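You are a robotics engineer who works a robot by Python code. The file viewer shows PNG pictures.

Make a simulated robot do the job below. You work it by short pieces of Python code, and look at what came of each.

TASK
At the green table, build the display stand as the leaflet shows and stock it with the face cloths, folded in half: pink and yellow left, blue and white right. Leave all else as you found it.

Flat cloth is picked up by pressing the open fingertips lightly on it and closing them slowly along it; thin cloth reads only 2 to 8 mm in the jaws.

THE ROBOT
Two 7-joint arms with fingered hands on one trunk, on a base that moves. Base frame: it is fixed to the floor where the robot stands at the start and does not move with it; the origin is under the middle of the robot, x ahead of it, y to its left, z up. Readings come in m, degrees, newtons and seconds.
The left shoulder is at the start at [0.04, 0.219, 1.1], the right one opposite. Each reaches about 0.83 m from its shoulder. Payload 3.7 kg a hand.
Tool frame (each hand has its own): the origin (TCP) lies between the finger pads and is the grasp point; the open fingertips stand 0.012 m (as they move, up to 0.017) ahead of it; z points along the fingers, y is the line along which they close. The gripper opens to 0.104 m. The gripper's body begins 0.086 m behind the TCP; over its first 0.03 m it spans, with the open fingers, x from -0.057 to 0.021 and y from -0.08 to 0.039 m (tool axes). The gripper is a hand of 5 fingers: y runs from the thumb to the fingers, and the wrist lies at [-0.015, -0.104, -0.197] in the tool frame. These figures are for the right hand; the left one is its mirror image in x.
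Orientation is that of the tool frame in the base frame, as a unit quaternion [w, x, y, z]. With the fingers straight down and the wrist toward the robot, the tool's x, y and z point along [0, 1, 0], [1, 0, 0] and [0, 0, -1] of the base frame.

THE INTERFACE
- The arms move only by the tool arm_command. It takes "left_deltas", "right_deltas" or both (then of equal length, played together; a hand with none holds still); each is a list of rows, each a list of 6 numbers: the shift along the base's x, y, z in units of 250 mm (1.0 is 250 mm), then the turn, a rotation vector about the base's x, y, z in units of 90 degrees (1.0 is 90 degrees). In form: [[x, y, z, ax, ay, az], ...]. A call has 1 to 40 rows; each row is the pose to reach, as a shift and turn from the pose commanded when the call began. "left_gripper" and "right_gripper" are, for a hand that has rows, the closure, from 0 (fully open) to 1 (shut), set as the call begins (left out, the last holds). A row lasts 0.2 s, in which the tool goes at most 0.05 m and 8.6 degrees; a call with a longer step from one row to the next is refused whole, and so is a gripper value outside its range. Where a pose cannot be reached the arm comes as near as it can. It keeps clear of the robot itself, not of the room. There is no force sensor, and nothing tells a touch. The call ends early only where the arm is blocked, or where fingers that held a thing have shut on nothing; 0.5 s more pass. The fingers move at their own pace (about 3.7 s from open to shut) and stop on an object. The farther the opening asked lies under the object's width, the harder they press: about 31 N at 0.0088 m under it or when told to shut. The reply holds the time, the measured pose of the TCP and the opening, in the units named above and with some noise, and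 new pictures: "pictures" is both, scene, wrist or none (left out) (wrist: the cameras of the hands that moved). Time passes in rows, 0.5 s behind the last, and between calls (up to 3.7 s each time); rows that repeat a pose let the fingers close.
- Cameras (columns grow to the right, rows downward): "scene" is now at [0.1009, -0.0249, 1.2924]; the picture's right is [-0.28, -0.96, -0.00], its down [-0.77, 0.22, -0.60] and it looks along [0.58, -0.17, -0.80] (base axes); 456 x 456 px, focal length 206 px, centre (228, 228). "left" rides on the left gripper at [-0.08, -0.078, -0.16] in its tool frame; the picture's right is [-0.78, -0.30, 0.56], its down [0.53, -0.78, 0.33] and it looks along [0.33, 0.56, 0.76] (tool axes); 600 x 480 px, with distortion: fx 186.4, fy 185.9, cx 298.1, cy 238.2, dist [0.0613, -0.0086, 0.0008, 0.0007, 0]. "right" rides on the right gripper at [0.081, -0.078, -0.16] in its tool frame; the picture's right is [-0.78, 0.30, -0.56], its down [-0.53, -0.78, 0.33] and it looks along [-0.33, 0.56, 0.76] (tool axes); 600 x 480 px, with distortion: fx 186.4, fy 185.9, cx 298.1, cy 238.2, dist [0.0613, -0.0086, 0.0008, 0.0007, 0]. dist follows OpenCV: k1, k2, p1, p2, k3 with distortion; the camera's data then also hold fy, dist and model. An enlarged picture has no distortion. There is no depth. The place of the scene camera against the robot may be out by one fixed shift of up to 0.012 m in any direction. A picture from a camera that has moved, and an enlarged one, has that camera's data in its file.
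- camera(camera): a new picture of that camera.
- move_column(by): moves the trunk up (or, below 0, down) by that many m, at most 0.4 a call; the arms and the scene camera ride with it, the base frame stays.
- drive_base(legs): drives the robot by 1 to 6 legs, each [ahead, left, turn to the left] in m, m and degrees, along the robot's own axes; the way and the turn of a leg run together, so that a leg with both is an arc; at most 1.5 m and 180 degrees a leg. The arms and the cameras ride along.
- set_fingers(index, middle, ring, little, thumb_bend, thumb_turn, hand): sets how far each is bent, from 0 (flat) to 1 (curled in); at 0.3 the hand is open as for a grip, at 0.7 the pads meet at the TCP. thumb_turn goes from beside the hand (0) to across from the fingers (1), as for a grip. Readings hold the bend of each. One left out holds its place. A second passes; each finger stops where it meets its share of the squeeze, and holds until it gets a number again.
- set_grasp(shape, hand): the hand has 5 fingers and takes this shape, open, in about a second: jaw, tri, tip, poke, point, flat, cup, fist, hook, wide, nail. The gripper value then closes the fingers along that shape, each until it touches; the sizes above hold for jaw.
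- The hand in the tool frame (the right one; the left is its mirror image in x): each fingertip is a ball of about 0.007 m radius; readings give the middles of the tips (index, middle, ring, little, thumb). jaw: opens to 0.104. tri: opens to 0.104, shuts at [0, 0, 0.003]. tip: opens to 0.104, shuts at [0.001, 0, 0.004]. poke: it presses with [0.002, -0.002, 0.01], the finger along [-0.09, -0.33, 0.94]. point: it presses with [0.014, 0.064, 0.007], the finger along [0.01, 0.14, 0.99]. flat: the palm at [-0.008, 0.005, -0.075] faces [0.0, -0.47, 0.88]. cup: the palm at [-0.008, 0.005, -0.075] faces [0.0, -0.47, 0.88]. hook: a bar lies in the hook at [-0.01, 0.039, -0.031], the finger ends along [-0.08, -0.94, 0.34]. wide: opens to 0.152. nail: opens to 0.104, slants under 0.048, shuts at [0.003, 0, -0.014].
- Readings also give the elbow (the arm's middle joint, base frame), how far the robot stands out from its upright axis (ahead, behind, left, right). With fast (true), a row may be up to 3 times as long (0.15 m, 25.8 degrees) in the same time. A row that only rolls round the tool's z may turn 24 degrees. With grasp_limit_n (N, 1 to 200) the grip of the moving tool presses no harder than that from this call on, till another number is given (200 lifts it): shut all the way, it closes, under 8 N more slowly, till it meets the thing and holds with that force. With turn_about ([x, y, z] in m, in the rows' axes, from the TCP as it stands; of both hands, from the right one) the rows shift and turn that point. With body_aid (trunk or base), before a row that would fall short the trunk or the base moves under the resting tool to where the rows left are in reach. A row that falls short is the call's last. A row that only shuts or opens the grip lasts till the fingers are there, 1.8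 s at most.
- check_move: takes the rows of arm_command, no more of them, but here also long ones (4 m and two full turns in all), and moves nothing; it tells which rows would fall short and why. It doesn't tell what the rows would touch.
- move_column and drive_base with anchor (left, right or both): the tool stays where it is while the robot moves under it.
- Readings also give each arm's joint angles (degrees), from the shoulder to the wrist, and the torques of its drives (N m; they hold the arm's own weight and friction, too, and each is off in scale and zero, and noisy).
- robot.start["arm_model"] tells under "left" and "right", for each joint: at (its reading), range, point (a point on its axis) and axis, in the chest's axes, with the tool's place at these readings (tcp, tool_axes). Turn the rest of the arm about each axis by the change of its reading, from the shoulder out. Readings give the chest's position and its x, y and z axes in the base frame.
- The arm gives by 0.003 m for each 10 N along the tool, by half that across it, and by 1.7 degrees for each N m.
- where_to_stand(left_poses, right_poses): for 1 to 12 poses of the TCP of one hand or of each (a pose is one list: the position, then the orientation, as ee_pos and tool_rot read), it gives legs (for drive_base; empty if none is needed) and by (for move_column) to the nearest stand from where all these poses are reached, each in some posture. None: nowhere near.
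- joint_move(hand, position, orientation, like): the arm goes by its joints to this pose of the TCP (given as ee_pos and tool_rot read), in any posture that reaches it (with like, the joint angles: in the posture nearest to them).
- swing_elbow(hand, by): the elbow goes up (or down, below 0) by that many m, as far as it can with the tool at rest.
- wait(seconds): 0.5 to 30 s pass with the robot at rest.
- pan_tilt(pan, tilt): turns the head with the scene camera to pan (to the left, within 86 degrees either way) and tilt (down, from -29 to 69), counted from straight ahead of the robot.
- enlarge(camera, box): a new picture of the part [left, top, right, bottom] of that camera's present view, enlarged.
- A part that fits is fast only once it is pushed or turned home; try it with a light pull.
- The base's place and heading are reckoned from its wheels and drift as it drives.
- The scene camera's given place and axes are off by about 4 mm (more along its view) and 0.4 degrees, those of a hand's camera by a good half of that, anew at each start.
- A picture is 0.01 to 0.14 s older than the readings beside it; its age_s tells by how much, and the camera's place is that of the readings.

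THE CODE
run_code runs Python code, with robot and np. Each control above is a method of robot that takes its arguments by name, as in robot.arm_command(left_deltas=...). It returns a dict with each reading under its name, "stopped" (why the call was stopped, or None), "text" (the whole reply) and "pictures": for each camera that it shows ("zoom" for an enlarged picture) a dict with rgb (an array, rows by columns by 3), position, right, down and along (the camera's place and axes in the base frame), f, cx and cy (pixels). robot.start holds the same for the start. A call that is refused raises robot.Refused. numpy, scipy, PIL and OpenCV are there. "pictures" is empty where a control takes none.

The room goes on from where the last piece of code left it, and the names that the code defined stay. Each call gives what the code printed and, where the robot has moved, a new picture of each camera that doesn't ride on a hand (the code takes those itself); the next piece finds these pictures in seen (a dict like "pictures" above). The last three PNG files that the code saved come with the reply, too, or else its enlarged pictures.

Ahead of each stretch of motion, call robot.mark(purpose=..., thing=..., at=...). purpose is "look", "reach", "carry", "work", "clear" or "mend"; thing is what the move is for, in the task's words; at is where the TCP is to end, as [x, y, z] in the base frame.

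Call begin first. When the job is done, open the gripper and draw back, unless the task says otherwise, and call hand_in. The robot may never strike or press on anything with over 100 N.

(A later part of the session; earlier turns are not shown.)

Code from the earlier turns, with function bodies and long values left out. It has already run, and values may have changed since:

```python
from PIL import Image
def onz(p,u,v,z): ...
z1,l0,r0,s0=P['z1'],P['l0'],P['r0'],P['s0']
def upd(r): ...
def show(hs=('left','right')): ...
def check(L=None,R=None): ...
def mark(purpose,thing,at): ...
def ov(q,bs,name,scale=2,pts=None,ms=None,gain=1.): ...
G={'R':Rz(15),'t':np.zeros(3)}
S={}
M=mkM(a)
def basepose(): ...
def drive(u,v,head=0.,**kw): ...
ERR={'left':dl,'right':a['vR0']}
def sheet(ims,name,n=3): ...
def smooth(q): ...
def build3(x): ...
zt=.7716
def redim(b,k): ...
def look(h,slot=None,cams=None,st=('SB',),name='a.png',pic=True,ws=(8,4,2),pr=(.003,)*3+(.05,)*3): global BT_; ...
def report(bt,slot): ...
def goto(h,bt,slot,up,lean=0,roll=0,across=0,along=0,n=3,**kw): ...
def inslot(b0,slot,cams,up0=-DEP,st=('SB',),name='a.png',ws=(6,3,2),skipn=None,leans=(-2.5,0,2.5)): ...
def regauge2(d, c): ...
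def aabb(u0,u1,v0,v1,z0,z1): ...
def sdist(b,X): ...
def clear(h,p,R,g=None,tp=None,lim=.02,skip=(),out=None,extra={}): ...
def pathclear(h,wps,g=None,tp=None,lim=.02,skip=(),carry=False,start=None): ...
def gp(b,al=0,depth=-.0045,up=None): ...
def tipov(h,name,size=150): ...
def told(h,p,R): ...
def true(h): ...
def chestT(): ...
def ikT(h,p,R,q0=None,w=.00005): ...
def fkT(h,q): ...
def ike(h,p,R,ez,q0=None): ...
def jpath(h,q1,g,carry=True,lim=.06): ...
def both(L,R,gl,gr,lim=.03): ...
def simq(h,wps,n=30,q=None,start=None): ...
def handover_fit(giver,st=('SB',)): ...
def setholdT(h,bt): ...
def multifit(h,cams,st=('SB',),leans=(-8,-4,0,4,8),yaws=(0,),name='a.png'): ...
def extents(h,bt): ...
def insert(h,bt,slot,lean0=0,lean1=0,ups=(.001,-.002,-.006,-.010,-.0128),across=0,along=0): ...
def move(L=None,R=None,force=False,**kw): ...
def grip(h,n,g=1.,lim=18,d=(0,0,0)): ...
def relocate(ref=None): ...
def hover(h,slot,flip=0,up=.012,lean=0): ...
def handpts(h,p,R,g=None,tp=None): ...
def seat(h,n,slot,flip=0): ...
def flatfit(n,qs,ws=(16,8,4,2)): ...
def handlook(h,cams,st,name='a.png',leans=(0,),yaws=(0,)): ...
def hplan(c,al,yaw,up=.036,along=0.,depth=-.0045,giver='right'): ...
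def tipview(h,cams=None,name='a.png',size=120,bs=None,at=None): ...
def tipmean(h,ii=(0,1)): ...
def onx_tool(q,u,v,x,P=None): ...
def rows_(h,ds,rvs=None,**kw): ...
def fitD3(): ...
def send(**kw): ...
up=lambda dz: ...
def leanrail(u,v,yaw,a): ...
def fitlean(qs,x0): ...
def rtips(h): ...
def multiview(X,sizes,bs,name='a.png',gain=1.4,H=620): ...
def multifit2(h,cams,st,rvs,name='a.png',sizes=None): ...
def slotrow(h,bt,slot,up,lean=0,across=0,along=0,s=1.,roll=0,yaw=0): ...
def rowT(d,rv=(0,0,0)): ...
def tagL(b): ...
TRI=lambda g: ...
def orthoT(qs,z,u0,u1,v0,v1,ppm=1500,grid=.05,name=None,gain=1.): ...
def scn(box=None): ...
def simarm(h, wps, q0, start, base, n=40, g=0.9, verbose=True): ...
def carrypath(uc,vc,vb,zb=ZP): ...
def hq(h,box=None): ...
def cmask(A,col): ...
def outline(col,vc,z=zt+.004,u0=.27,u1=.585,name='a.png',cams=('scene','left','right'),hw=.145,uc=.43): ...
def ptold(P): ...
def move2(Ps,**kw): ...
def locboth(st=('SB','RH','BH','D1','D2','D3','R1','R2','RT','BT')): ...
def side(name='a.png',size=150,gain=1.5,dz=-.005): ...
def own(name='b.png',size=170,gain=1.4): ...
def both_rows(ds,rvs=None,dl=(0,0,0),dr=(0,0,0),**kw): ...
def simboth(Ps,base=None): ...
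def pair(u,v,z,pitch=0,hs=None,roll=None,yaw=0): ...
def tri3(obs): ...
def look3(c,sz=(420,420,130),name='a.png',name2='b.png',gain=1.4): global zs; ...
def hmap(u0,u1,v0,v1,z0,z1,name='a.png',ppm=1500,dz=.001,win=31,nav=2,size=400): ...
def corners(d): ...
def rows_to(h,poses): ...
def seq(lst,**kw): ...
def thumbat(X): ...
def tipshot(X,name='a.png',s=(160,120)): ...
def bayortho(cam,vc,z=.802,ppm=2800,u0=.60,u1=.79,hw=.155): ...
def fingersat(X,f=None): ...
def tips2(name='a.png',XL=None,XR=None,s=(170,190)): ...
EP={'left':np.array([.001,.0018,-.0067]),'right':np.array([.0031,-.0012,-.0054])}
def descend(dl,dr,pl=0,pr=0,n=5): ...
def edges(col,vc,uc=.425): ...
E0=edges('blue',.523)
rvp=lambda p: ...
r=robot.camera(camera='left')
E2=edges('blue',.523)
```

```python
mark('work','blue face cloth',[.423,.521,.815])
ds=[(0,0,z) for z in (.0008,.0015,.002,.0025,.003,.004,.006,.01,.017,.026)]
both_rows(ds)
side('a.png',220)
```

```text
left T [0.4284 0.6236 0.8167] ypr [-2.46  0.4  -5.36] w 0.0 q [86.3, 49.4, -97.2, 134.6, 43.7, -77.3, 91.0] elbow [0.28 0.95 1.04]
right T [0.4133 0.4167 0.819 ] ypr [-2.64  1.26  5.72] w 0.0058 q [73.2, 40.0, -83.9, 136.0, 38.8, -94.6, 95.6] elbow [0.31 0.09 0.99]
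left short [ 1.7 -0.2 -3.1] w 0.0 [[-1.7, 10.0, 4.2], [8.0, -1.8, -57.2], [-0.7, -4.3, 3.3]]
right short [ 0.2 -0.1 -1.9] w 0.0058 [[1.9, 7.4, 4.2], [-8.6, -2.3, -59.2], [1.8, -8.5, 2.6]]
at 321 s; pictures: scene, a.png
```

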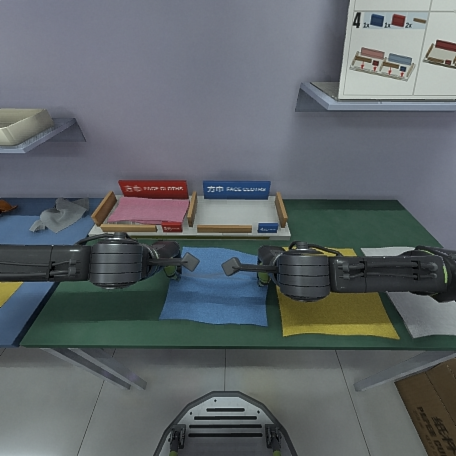

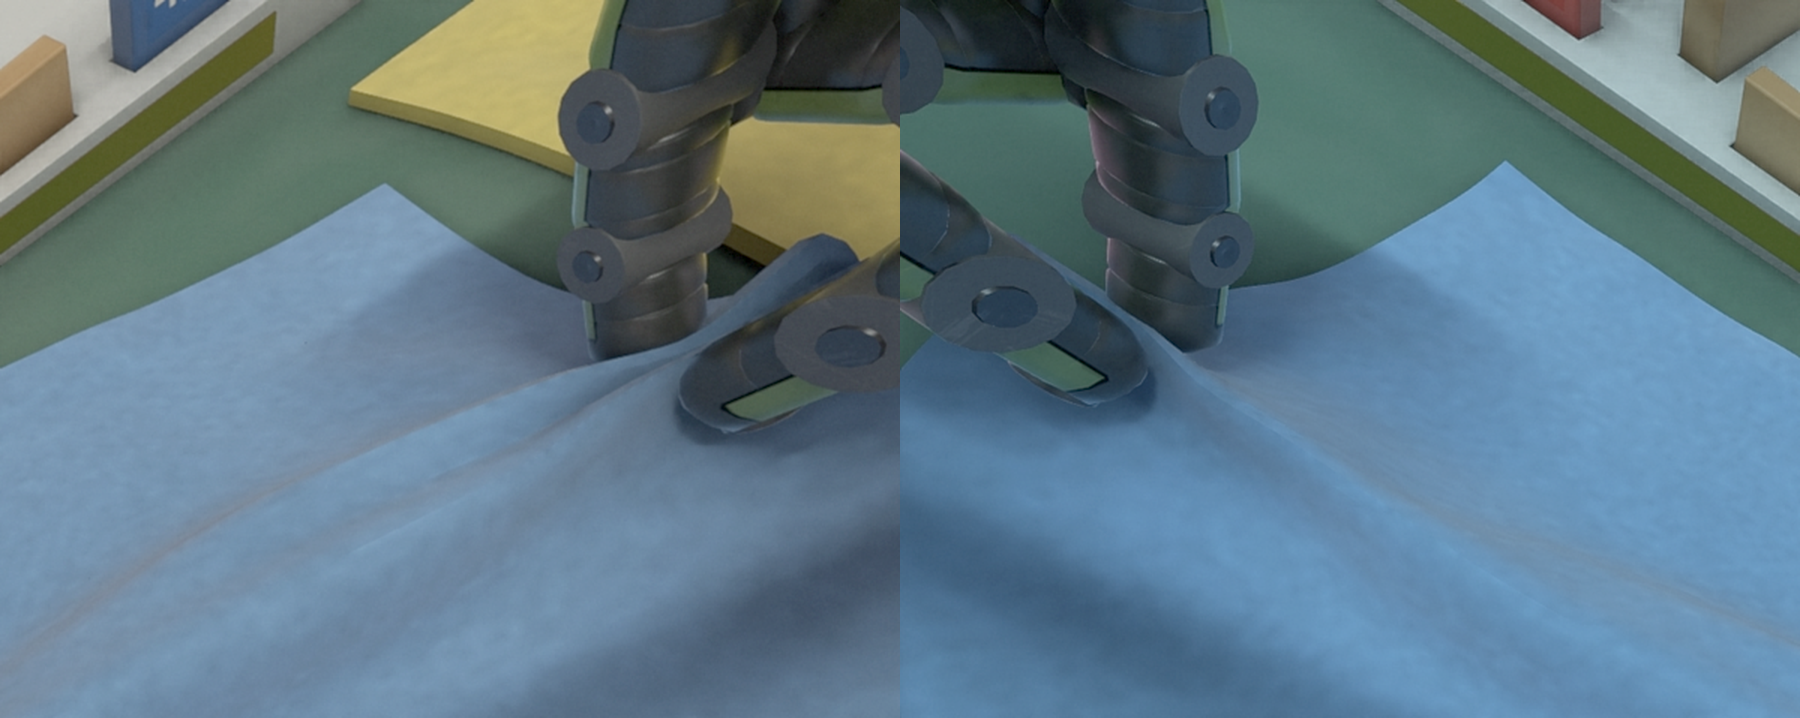

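```python
def inpath(uc,vc,vb,yaw=0,dz=0):
    return [pair(uc+.006,vc,.87,2,yaw=yaw),pair(uc+.045,vc+.3*(vb-vc),.925,8,yaw=yaw/2),pair(.53,vc+.88*(vb-vc),.924,14),pair(.58,vb,.906,18),pair(.617,vb,.883+dz*.5,19),pair(.655,vb,.864+dz,20)]
Ps=inpath(.4225,.5205,.466,-2.1)
L,R=simboth(Ps+[pair(.69,.466,.85,21),pair(.74,.466,.824,23)]); L,R=simboth(Ps); check(L,R)
```

```text
left end q [ 84.  19. -97.  68.  30. -45.  79.] margins [ 71.  42.  50.   9. 107.  32.  81.] elbow [0.36 0.81 1.02] minz 1.02 {'D3': (25.1, 'f1', 1.0), 'BH': (9.2, 'f1', 1.0)}
right end q [ 74.  30. -80.  74.  27. -46.  66.] margins [ 85.  53.  63.   8. 111.  16.  77.] elbow [0.34 0.15 0.98] minz 0.98 {'D1': (24.1, 'f1', 1.0), 'BH': (14.0, 'f1', 1.0)}
{'hands': (22.3, 'cam/cam', 1.0)}
left end q [ 89.  29. -96.  93.  33. -61.  84.] margins [ 71.  52.  50.   9. 107.  32.  81.] elbow [0.35 0.86 1.05] minz 1.04 {}
right end q [ 76.  40. -79.  98.  31. -62.  71.] margins [ 85.  62.  63.   8. 111.  16.  77.] elbow [0.31 0.1  1.  ] minz 0.99 {}
{'hands': (22.4, 'cam/cam', 1.0)}
every row is in reach
left fingertips at the last pose, as now bent (base frame): [[0.788, 0.361, 0.871], [0.761, 0.384, 0.924], [0.763, 0.402, 0.928], [0.764, 0.415, 0.933], [0.774, 0.366, 0.866]]
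right fingertips at the last pose, as now bent (base frame): [[0.724, 0.166, 0.868], [0.691, 0.161, 0.923], [0.681, 0.145, 0.927], [0.676, 0.134, 0.931], [0.708, 0.171, 0.864]]
at 321 s; pictures: scene
```

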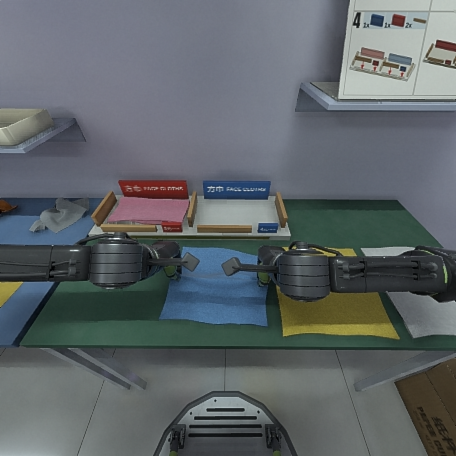

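```python
mark('carry','blue face cloth',[.53,.472,.924])
move2(Ps[:3],step=.02)
locboth(('SB','RH','D1','D3','R1','RT'))
look3([.54,.47,.86],(480,480,190))
```

```text
left T [0.5296 0.577  0.9304] ypr [-0.55 13.94 -4.76] w 0.0 q [97.2, 37.2, -91.1, 120.1, 46.0, -80.1, 88.0] elbow [0.32 0.9  1.09]
right T [0.5248 0.3685 0.9295] ypr [-0.96 13.9   5.35] w 0.0053 q [82.5, 47.4, -74.2, 124.6, 43.4, -83.5, 76.6] elbow [0.29 0.06 1.04]
edge fit: n 678 median px 0.19 inl 0.82
left true-told mm [ 1.7 -0.4 -3.4] deg [ 0.2  -0.    0.49] sig [0.15 0.35 0.19]
edge fit: n 852 median px 0.22 inl 0.93
right true-told mm [ 4.4 -1.9 -3.6] deg [-0.56 -0.29  0.53] sig [0.25 0.24 0.17]
at 326 s; pictures: scene, a.png, b.png
```

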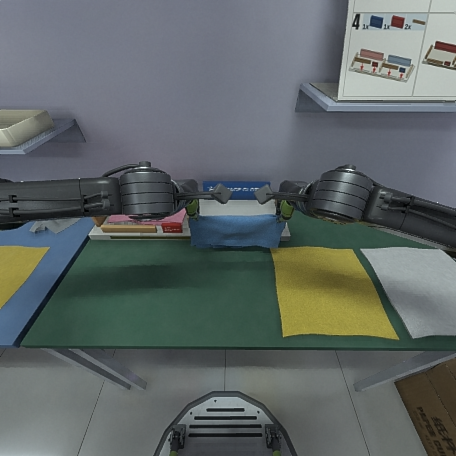

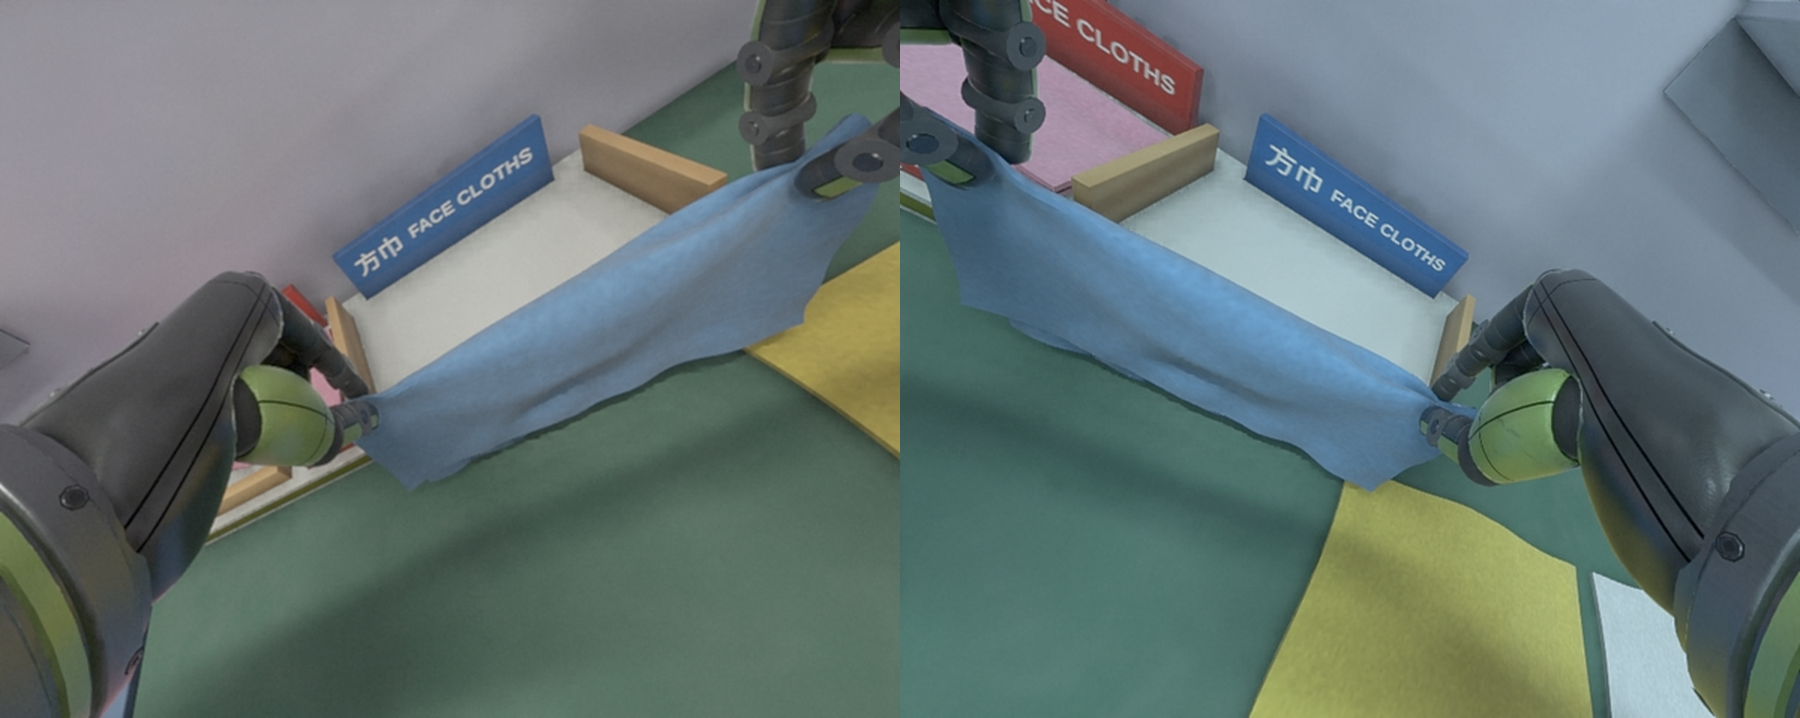

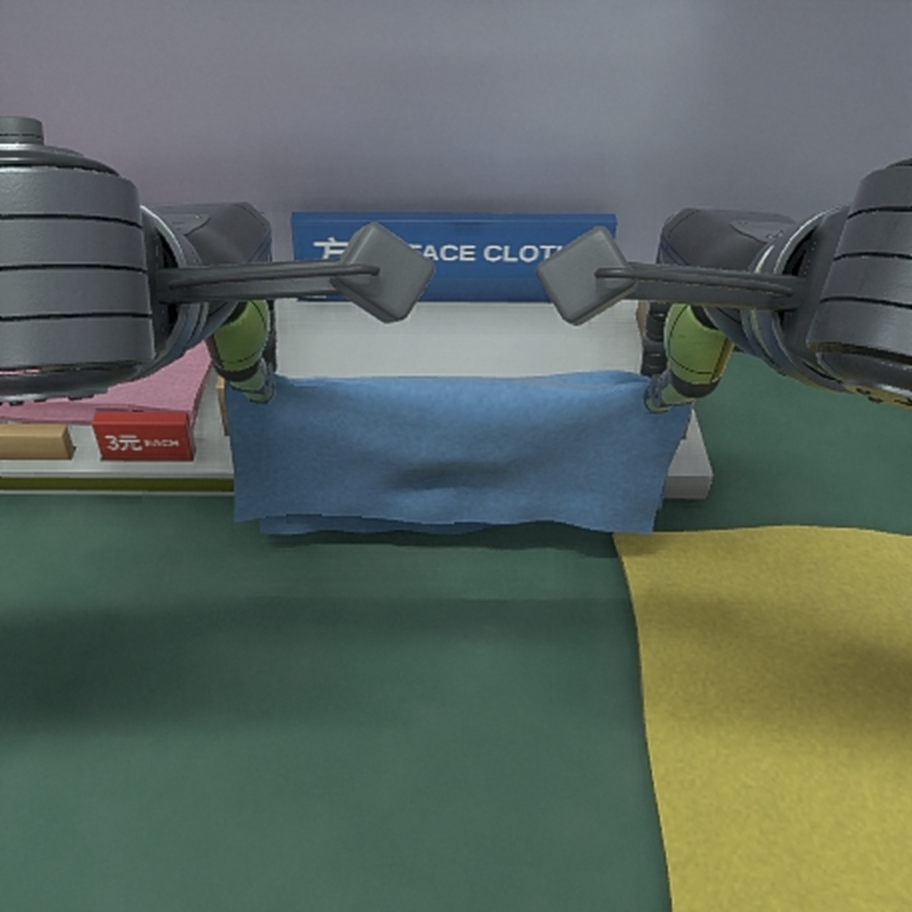

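```python
cs=corners(dict(nearL=dict(scene=(235,521),left=(408,491),right=(62,305)),farL=dict(scene=(261,533),right=(108,323)),nearR=dict(scene=(654,533),left=(803,323),right=(471,491))))
print(true('left')[0],true('right')[0])
```

```text
nearL [0.5311 0.6042 0.8095] [0.8, 0.5, 1.2]
farL [0.5383 0.5917 0.7921] [0.8, 0.8]
nearR [0.5256 0.351  0.8081] [1.2, 0.4, 1.1]
[0.5312 0.5765 0.927 ] [0.5292 0.3666 0.9259]
at 326 s; pictures: none, as the robot has not moved
```

```python
vb=.467
ERR['left'][:3]=[.0045,.001,-.0042]; ERR['right'][:3]=[.0065,-.002,-.005]
Ps=[pair(.578,vb,.912,17),pair(.617,vb,.886,19),pair(.655,vb,.864,20),pair(.695,vb,.848,22),pair(.725,vb,.835,23),pair(.743,vb,.821,24)]
mark('carry','blue face cloth',[.743,vb,.821])
move2(Ps,step=.015,astep=3)
look3([.70,.467,.81],(480,480,90))
```

```text
left T [0.7382 0.5713 0.8248] ypr [-0.17 24.15 -5.39] w 0.0 q [83.5, 20.5, -97.5, 70.3, 26.5, -45.7, 82.9] elbow [0.36 0.81 1.02]
right T [0.7351 0.3645 0.826 ] ypr [-0.52 23.56  5.48] w 0.0042 q [73.0, 29.7, -78.9, 75.0, 25.3, -46.8, 66.8] elbow [0.33 0.14 0.98]
at 330 s; pictures: scene, a.png, b.png
```

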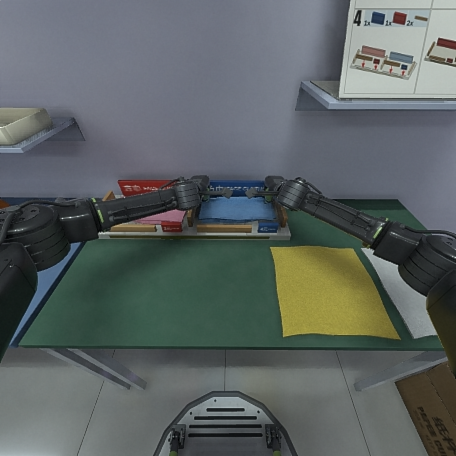

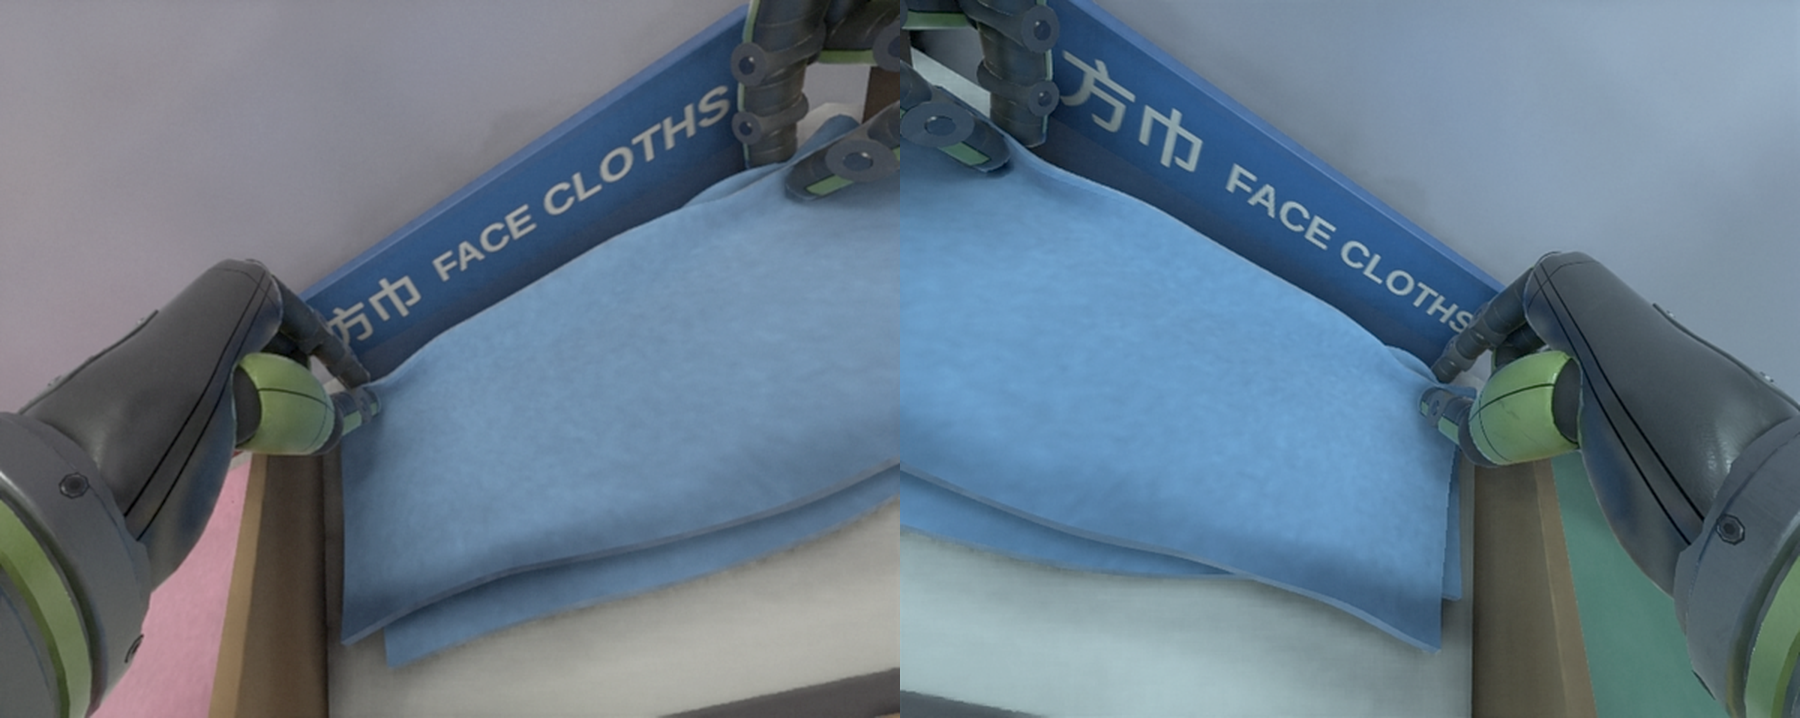

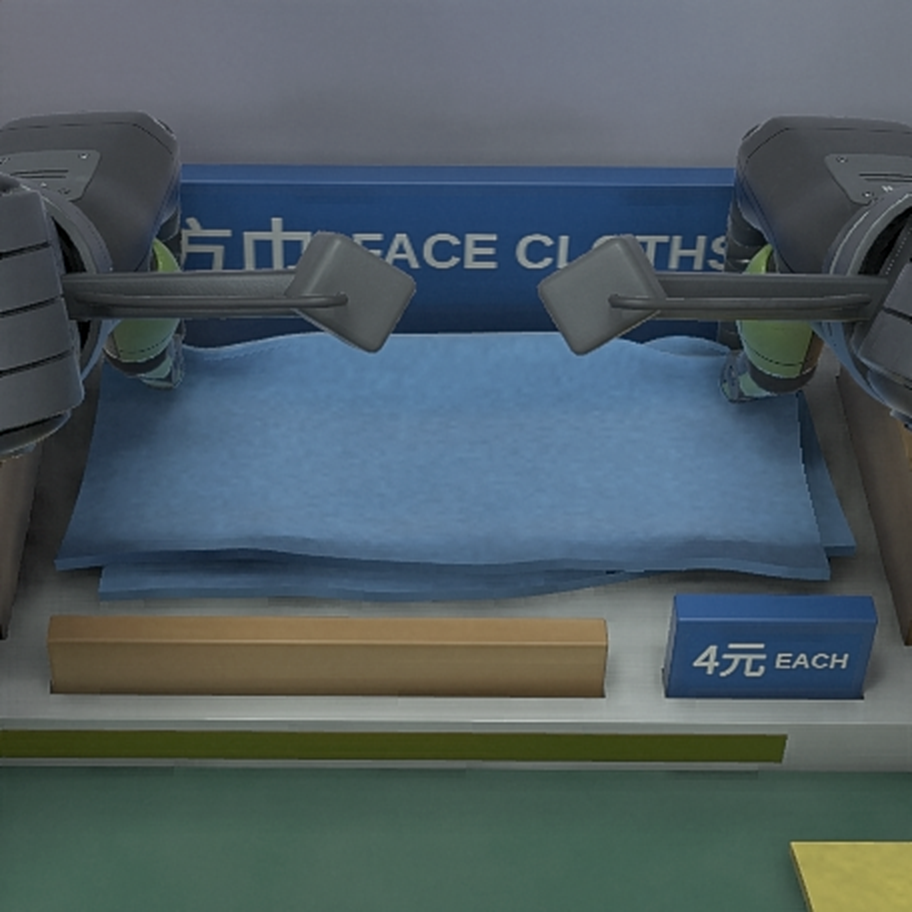

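```python
cs=corners(dict(topL=dict(scene=(55,560),left=(343,640)),botL=dict(scene=(98,592),left=(389,666)),topR=dict(scene=(830,570),right=(541,651)),botR=dict(scene=(856,547),right=(561,598))))
print(cs['topL']-cs['botL'],cs['topR']-cs['botR'])
mark('clear','blue face cloth',[.73,vb,.828])
seq([(.740,vb,.821,24),(.737,vb,.821,24),(.735,vb,.822,24),(.733,vb,.824,24),(.731,vb,.827,24),(.73,vb,.83,24)],left_gripper=.7,right_gripper=.7)
for h in('left','right'): print(np.array(S[h+'_fingertips'])[[0,4]].round(4).tolist())
look3([.70,.467,.81],(480,480,90))
```

```text
topL [0.6473 0.5982 0.8062] [0.2, 0.2]
botL [0.6383 0.5839 0.8006] [0.0, 0.0]
topR [0.6451 0.3446 0.8062] [0.1, 0.1]
botR [0.6647 0.3319 0.7989] [0.1, 0.1]
[0.009  0.0143 0.0056] [-0.0196  0.0127  0.0073]
left T [0.7262 0.5713 0.8339] ypr [-0.19 23.62 -5.29] w 0.0334 q [84.2, 22.1, -97.0, 74.5, 27.0, -48.4, 82.9] elbow [0.36 0.82 1.03]
right T [0.7217 0.3636 0.8345] ypr [-1.2  23.72  5.9 ] w 0.035 q [73.5, 32.0, -79.6, 79.9, 24.4, -49.2, 69.5] elbow [0.33 0.13 0.98]
[[-0.0002, 0.0225, 0.0032], [-0.0003, -0.0244, 0.0031]]
[[0.0, 0.023, 0.0042], [0.0007, -0.0258, 0.0027]]
at 332 s; pictures: scene, a.png, b.png
```

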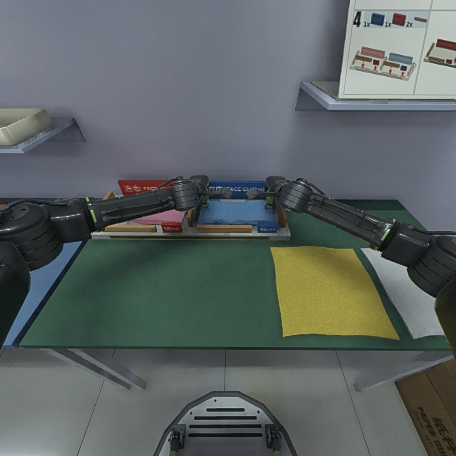

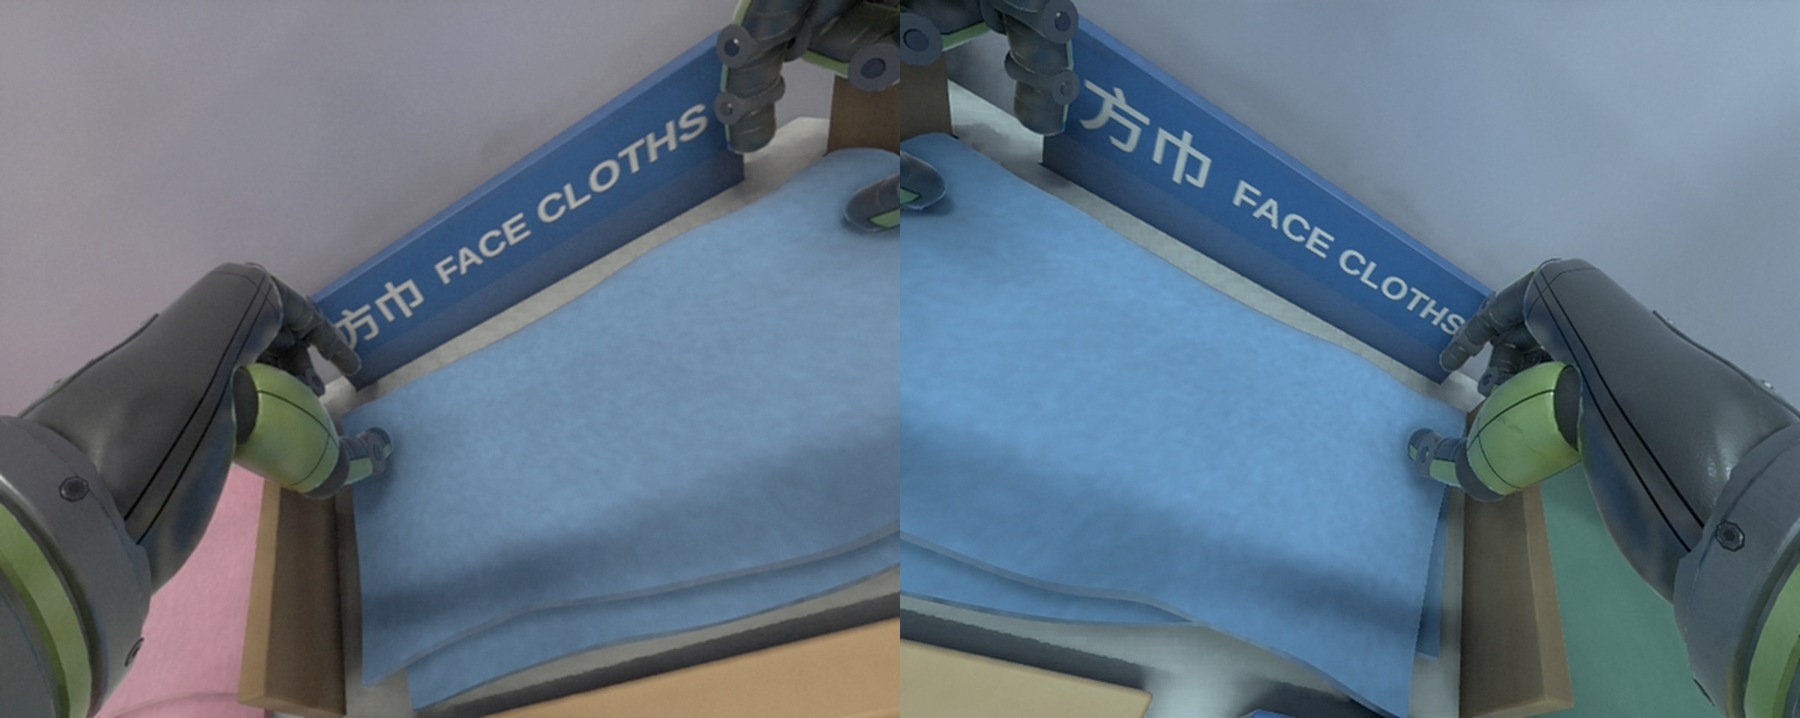

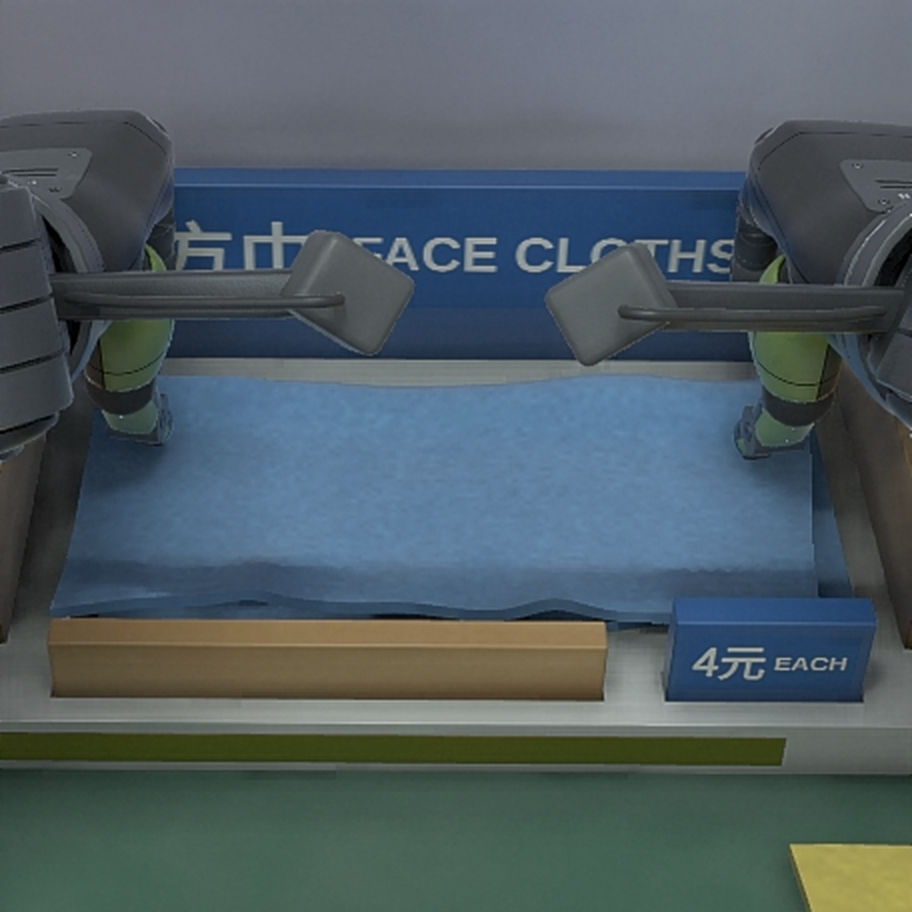

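```python
q=scn(); print('box corner on floor?',[onz(q,395,380,z).round(3) for z in(0,.15,.25)],'leg foot',onz(q,358,388,0).round(3))
b0=basepose()[0]; v0n=.05; off=-.04-v0n
Ps=[pair(.722,vb,.862,23),pair(.65,vb-.008,.885,18),pair(.52,b0[1]+off*.9,.875,6),pair(.43,b0[1]+off,.84,0)]
L,R=simboth(Ps+[pair(.425,b0[1]+off,.786,0),pair(.43,b0[1]+off,.87,2),pair(.47,b0[1]+off*.6,.93,8)]); L,R=simboth(Ps); check(L,R)
ov(scn([300,280,456,436]),[],'a.png',1.5,gain=1.5)
```

```text
box corner on floor? [array([ 0.352, -0.344,  0.   ]), array([ 0.326, -0.245,  0.15 ]), array([ 0.309, -0.179,  0.25 ])] leg foot [ 0.318 -0.144 -0.   ]
left end q [ 99.  33. -88. 127.  55. -89.  95.] margins [ 71.  45.  47.  16. 108.  23.  65.] elbow [0.33 0.88 1.1 ] minz 1.02 {'BH': (23.2, 'f1', 0.0), 'D3': (25.0, 'f1', 0.0)}
right end q [ 86.  55. -73. 134.  55. -87.  78.] margins [ 84.  55.  64.   4. 107.  28.  92.] elbow [0.26 0.04 1.05] minz 0.98 {'BH': (27.9, 'f1', 0.0), 'D1': (25.5, 'f1', 0.0)}
{'hands': (23.5, 'cam/cam', 0.1)}
left end q [ 90.  25. -95. 126.  50. -89. 104.] margins [ 76.  45.  50.  18. 113.  26.  68.] elbow [0.36 0.84 1.06] minz 1.02 {'BH': (23.2, 'f1', 0.0), 'D3': (25.0, 'f1', 0.0)}
right end q [ 75.  65. -78. 138.  51. -78.  77.] margins [ 90.  55.  67.   6. 112.  37.  95.] elbow [0.21 0.   1.03] minz 0.98 {'BH': (27.9, 'f1', 0.0), 'D1': (25.5, 'f1', 0.0)}
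{'hands': (23.4, 'cam/cam', 0.15)}
every row is in reach
left fingertips at the last pose, as now bent (base frame): [[0.565, 0.371, 0.841], [0.542, 0.391, 0.891], [0.545, 0.409, 0.899], [0.546, 0.42, 0.904], [0.52, 0.385, 0.842]]
right fingertips at the last pose, as now bent (base frame): [[0.504, 0.175, 0.841], [0.474, 0.169, 0.892], [0.467, 0.154, 0.899], [0.462, 0.143, 0.904], [0.458, 0.188, 0.842]]
at 332 s; pictures: scene, a.png
```

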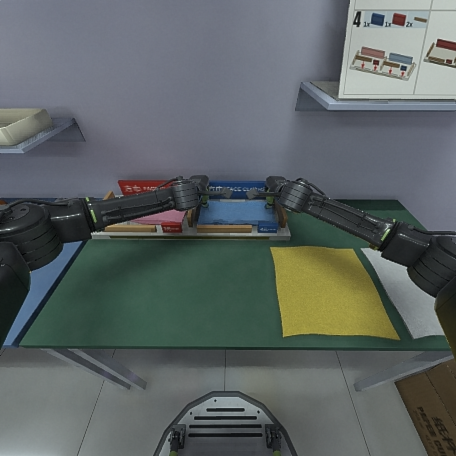

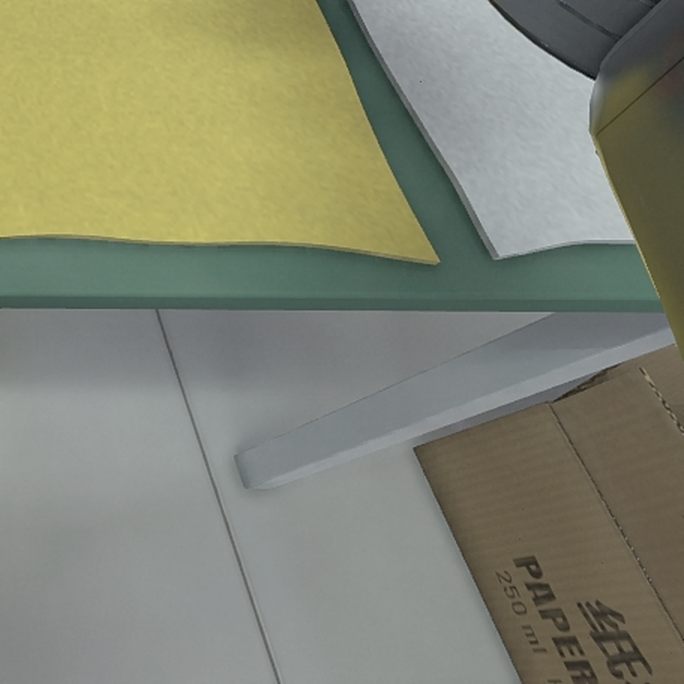

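```python
print({k:(np.round(v,3) if k!='rgb' and not isinstance(v,(tuple,list,str,dict)) else type(v)) for k,v in s0.items()})
im=Image.fromarray(np.asarray(s0['rgb']).astype(np.uint8)).resize((912,912)); im2=Image.fromarray(np.asarray(robot.start['pictures']['scene']['rgb']).astype(np.uint8)).resize((912,912)); sheet([im,im2],'a.png',2); print(G)
```

```text
{'position': array([ 0.101, -0.025,  1.292]), 'right': array([-0.28 , -0.96 , -0.001]), 'down': array([-0.766,  0.224, -0.603]), 'along': array([ 0.579, -0.168, -0.798]), 'f': np.float64(205.7), 'cx': np.float64(228.0), 'cy': np.float64(228.0), 'age_s': np.float64(0.084), 'rgb': <class 'numpy.ndarray'>, 'cam': <class 'str'>}
{'R': array([[ 0.9592, -0.2826,  0.    ],
       [ 0.2826,  0.9592,  0.    ],
       [ 0.    ,  0.    ,  1.    ]]), 't': array([ 0.0111, -0.    ,  0.    ])}
at 332 s; pictures: a.png
```

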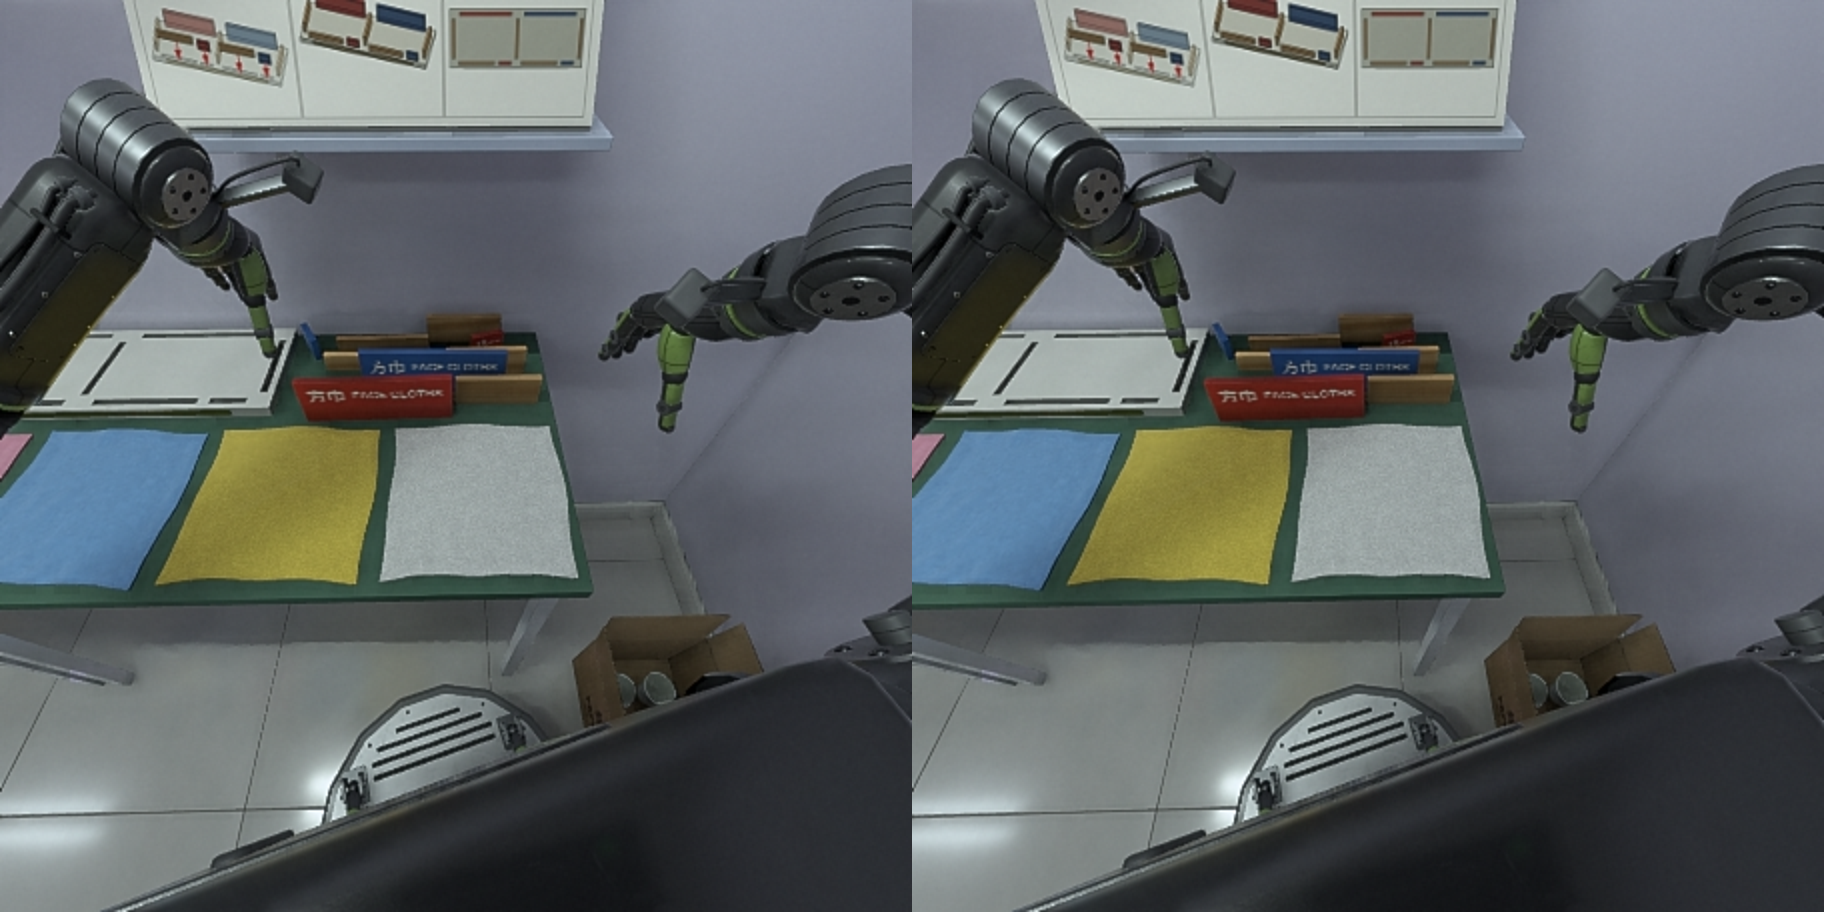

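```python
sT={k:(G['R']@np.array(s0[k])+(G['t'] if k=='position' else 0)) for k in('position','right','down','along')}; sT.update(f=s0['f'],cx=228,cy=228)
def rayT(q,x,y): d=q['along']+q['right']*(x-q['cx'])/q['f']+q['down']*(y-q['cy'])/q['f']; return q['position'],d
for px in((665,503),(800,335)):
    o,d=rayT(sT,px[0]/2,px[1]/2); print('wall corner',(o+d*(.815-o[0])/d[0]).round(3))
for px in((396,428),(549,426),(578,576),(380,578)):
    o,d=rayT(sT,px[0]/2,px[1]/2); print('white',(o+d*(zt+.004-o[2])/d[2]).round(3))
print(S['stands out'])
```

```text
wall corner [ 0.815 -0.686  0.109]
wall corner [ 0.815 -0.691  0.774]
white [0.564 0.106 0.776]
white [ 0.569 -0.149  0.776]
white [ 0.312 -0.152  0.776]
white [0.309 0.103 0.776]
[0.74, 0.4, 0.39, 0.44]
at 332 s; pictures: none, as the robot has not moved
```

```python
v0n=.025; off=-.04-v0n
Ps=[pair(.722,vb,.862,23),pair(.65,vb-.005,.885,18),pair(.52,b0[1]+off*.9,.875,6),pair(.43,b0[1]+off,.835,0)]
mark('clear','blue face cloth',[.43,b0[1]+off,.835])
move2(Ps,gl=.56,gr=.56,step=.028)
look3([.69,.467,.80],(300,300,90))
sheet([bayortho('left',.467,z=.801),bayortho('right',.467,z=.801)],'c.png',2)
```

```text
left T [0.4251 0.5406 0.8406] ypr [-0.75  0.2  -5.13] w 0.0453 q [90.8, 30.8, -96.0, 129.4, 49.4, -86.9, 102.3] elbow [0.34 0.87 1.06]
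right T [0.4225 0.3354 0.8402] ypr [-0.59 -0.27  5.62] w 0.0448 q [74.7, 58.9, -78.5, 137.8, 48.2, -82.5, 81.2] elbow [0.24 0.02 1.02]
at 336 s; pictures: scene, a.png, b.png, c.png
```

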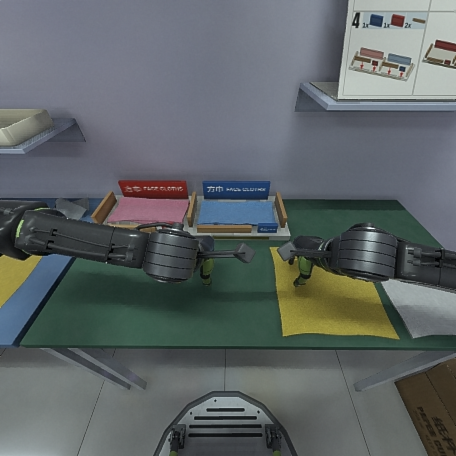

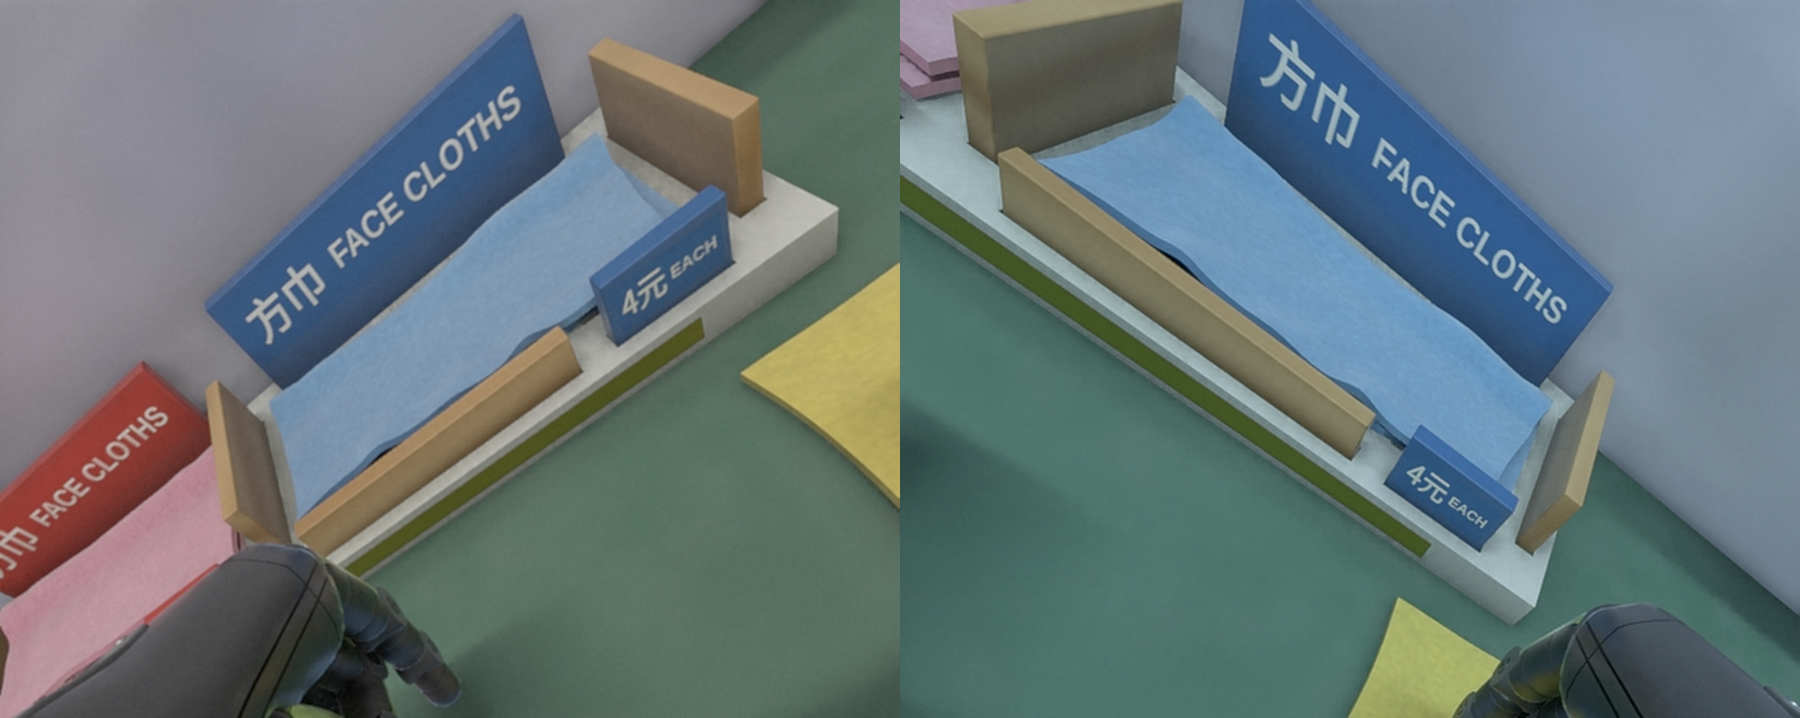

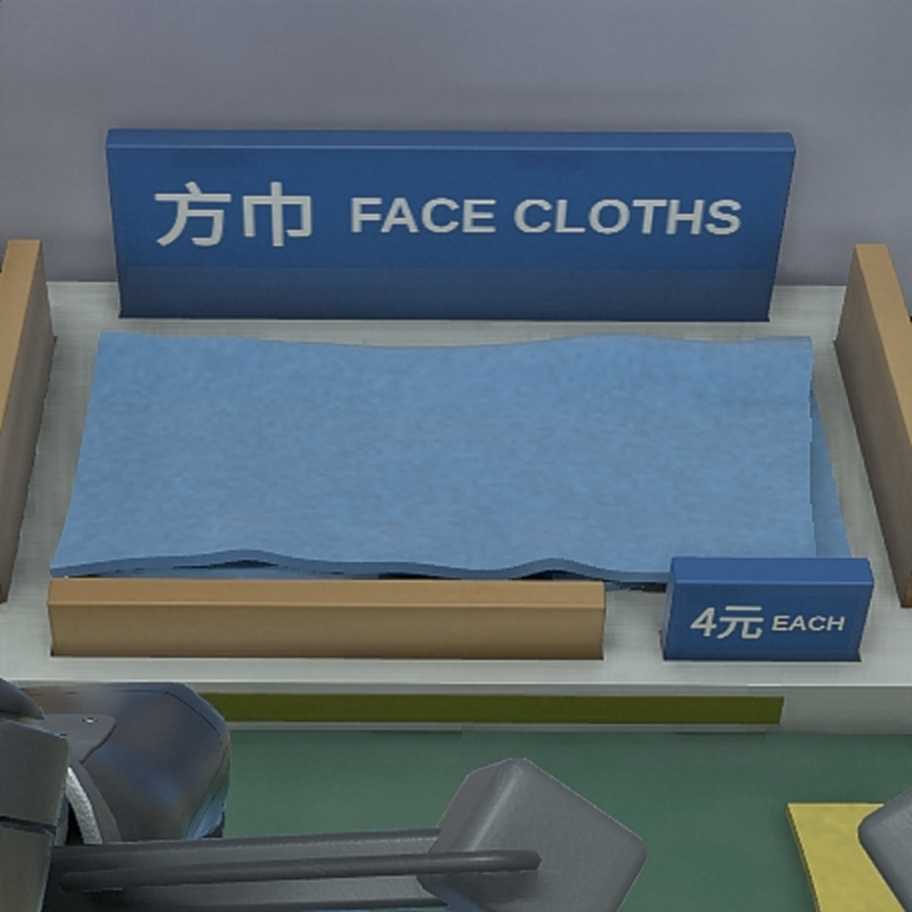

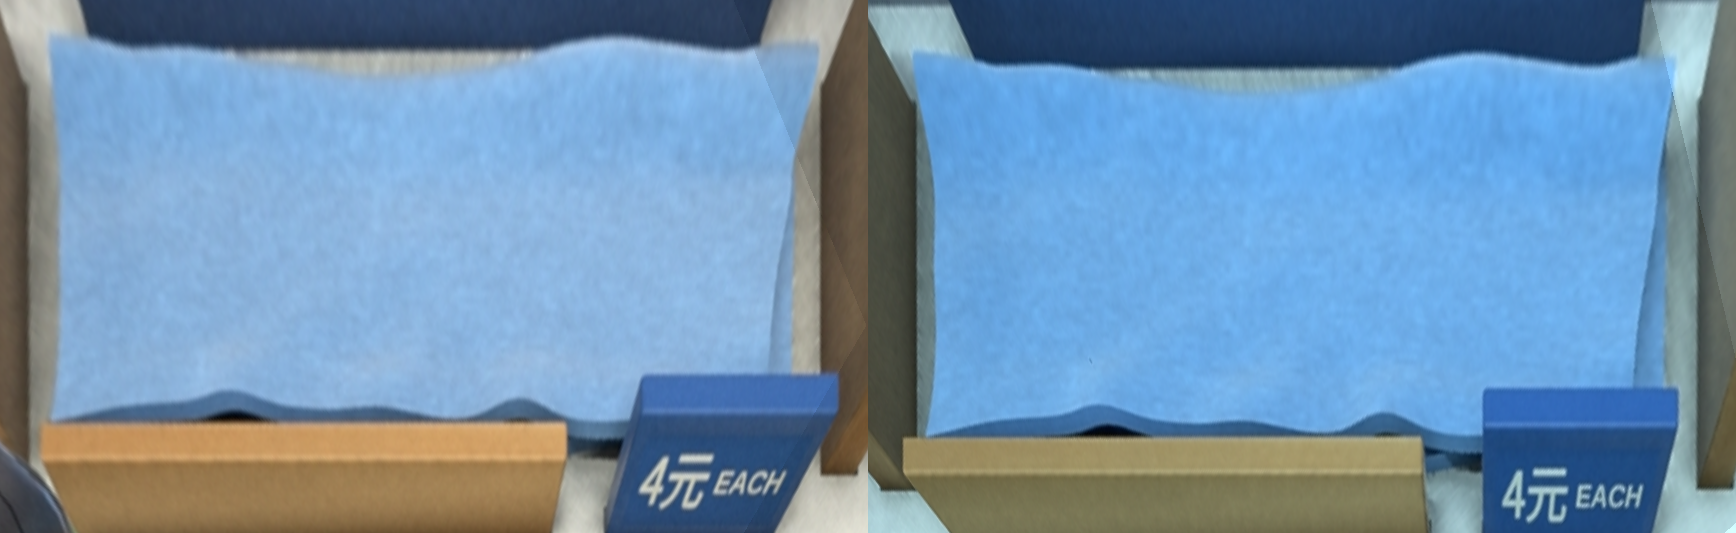

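```python
for h in EP: ERR[h][:3]=EP[h]
mark('reach','white face cloth',[.43,-.04,.835])
drive(.014,v0n); relocate()
ov(scn(),list(M.values()),'b.png',2)
outline('white',-.04)
```

```text
base (array([0.0167, 0.0141]), np.float64(-1.1818193465970737))
edge fit: n 379 median px 0.23 inl 0.98
scene true-told mm [  4.4 -14.   -2.3] deg [-0.11 -0.17  0.92] sig [3.12 2.   2.04]
drift [ 3.1 -6.1  0.   0.   0.   9.6] base (array([0.0199, 0.0068]), np.float64(-0.6342276338495481))
scene u edges L..R [(0.299, 0.359), (0.3037, 0.511), (0.3017, 0.4923), (0.303, 0.5577), (0.2983, 0.5537)] v edges [(-0.1697, 0.043), (-0.1737, 0.047), (-0.173, 0.0463)]
left u edges L..R [(0.3003, 0.5557), (0.3037, 0.5597), (0.3023, 0.5637), (0.3037, 0.559), (0.3437, 0.555)] v edges [(-0.1677, 0.0517), (-0.173, 0.0857), (-0.1717, 0.083)]
right u edges L..R [None, (0.443, 0.4683), None, None, None] v edges [None, (0.0183, 0.0397), (0.019, 0.0243)]
at 339 s; pictures: scene, b.png, a.png
```

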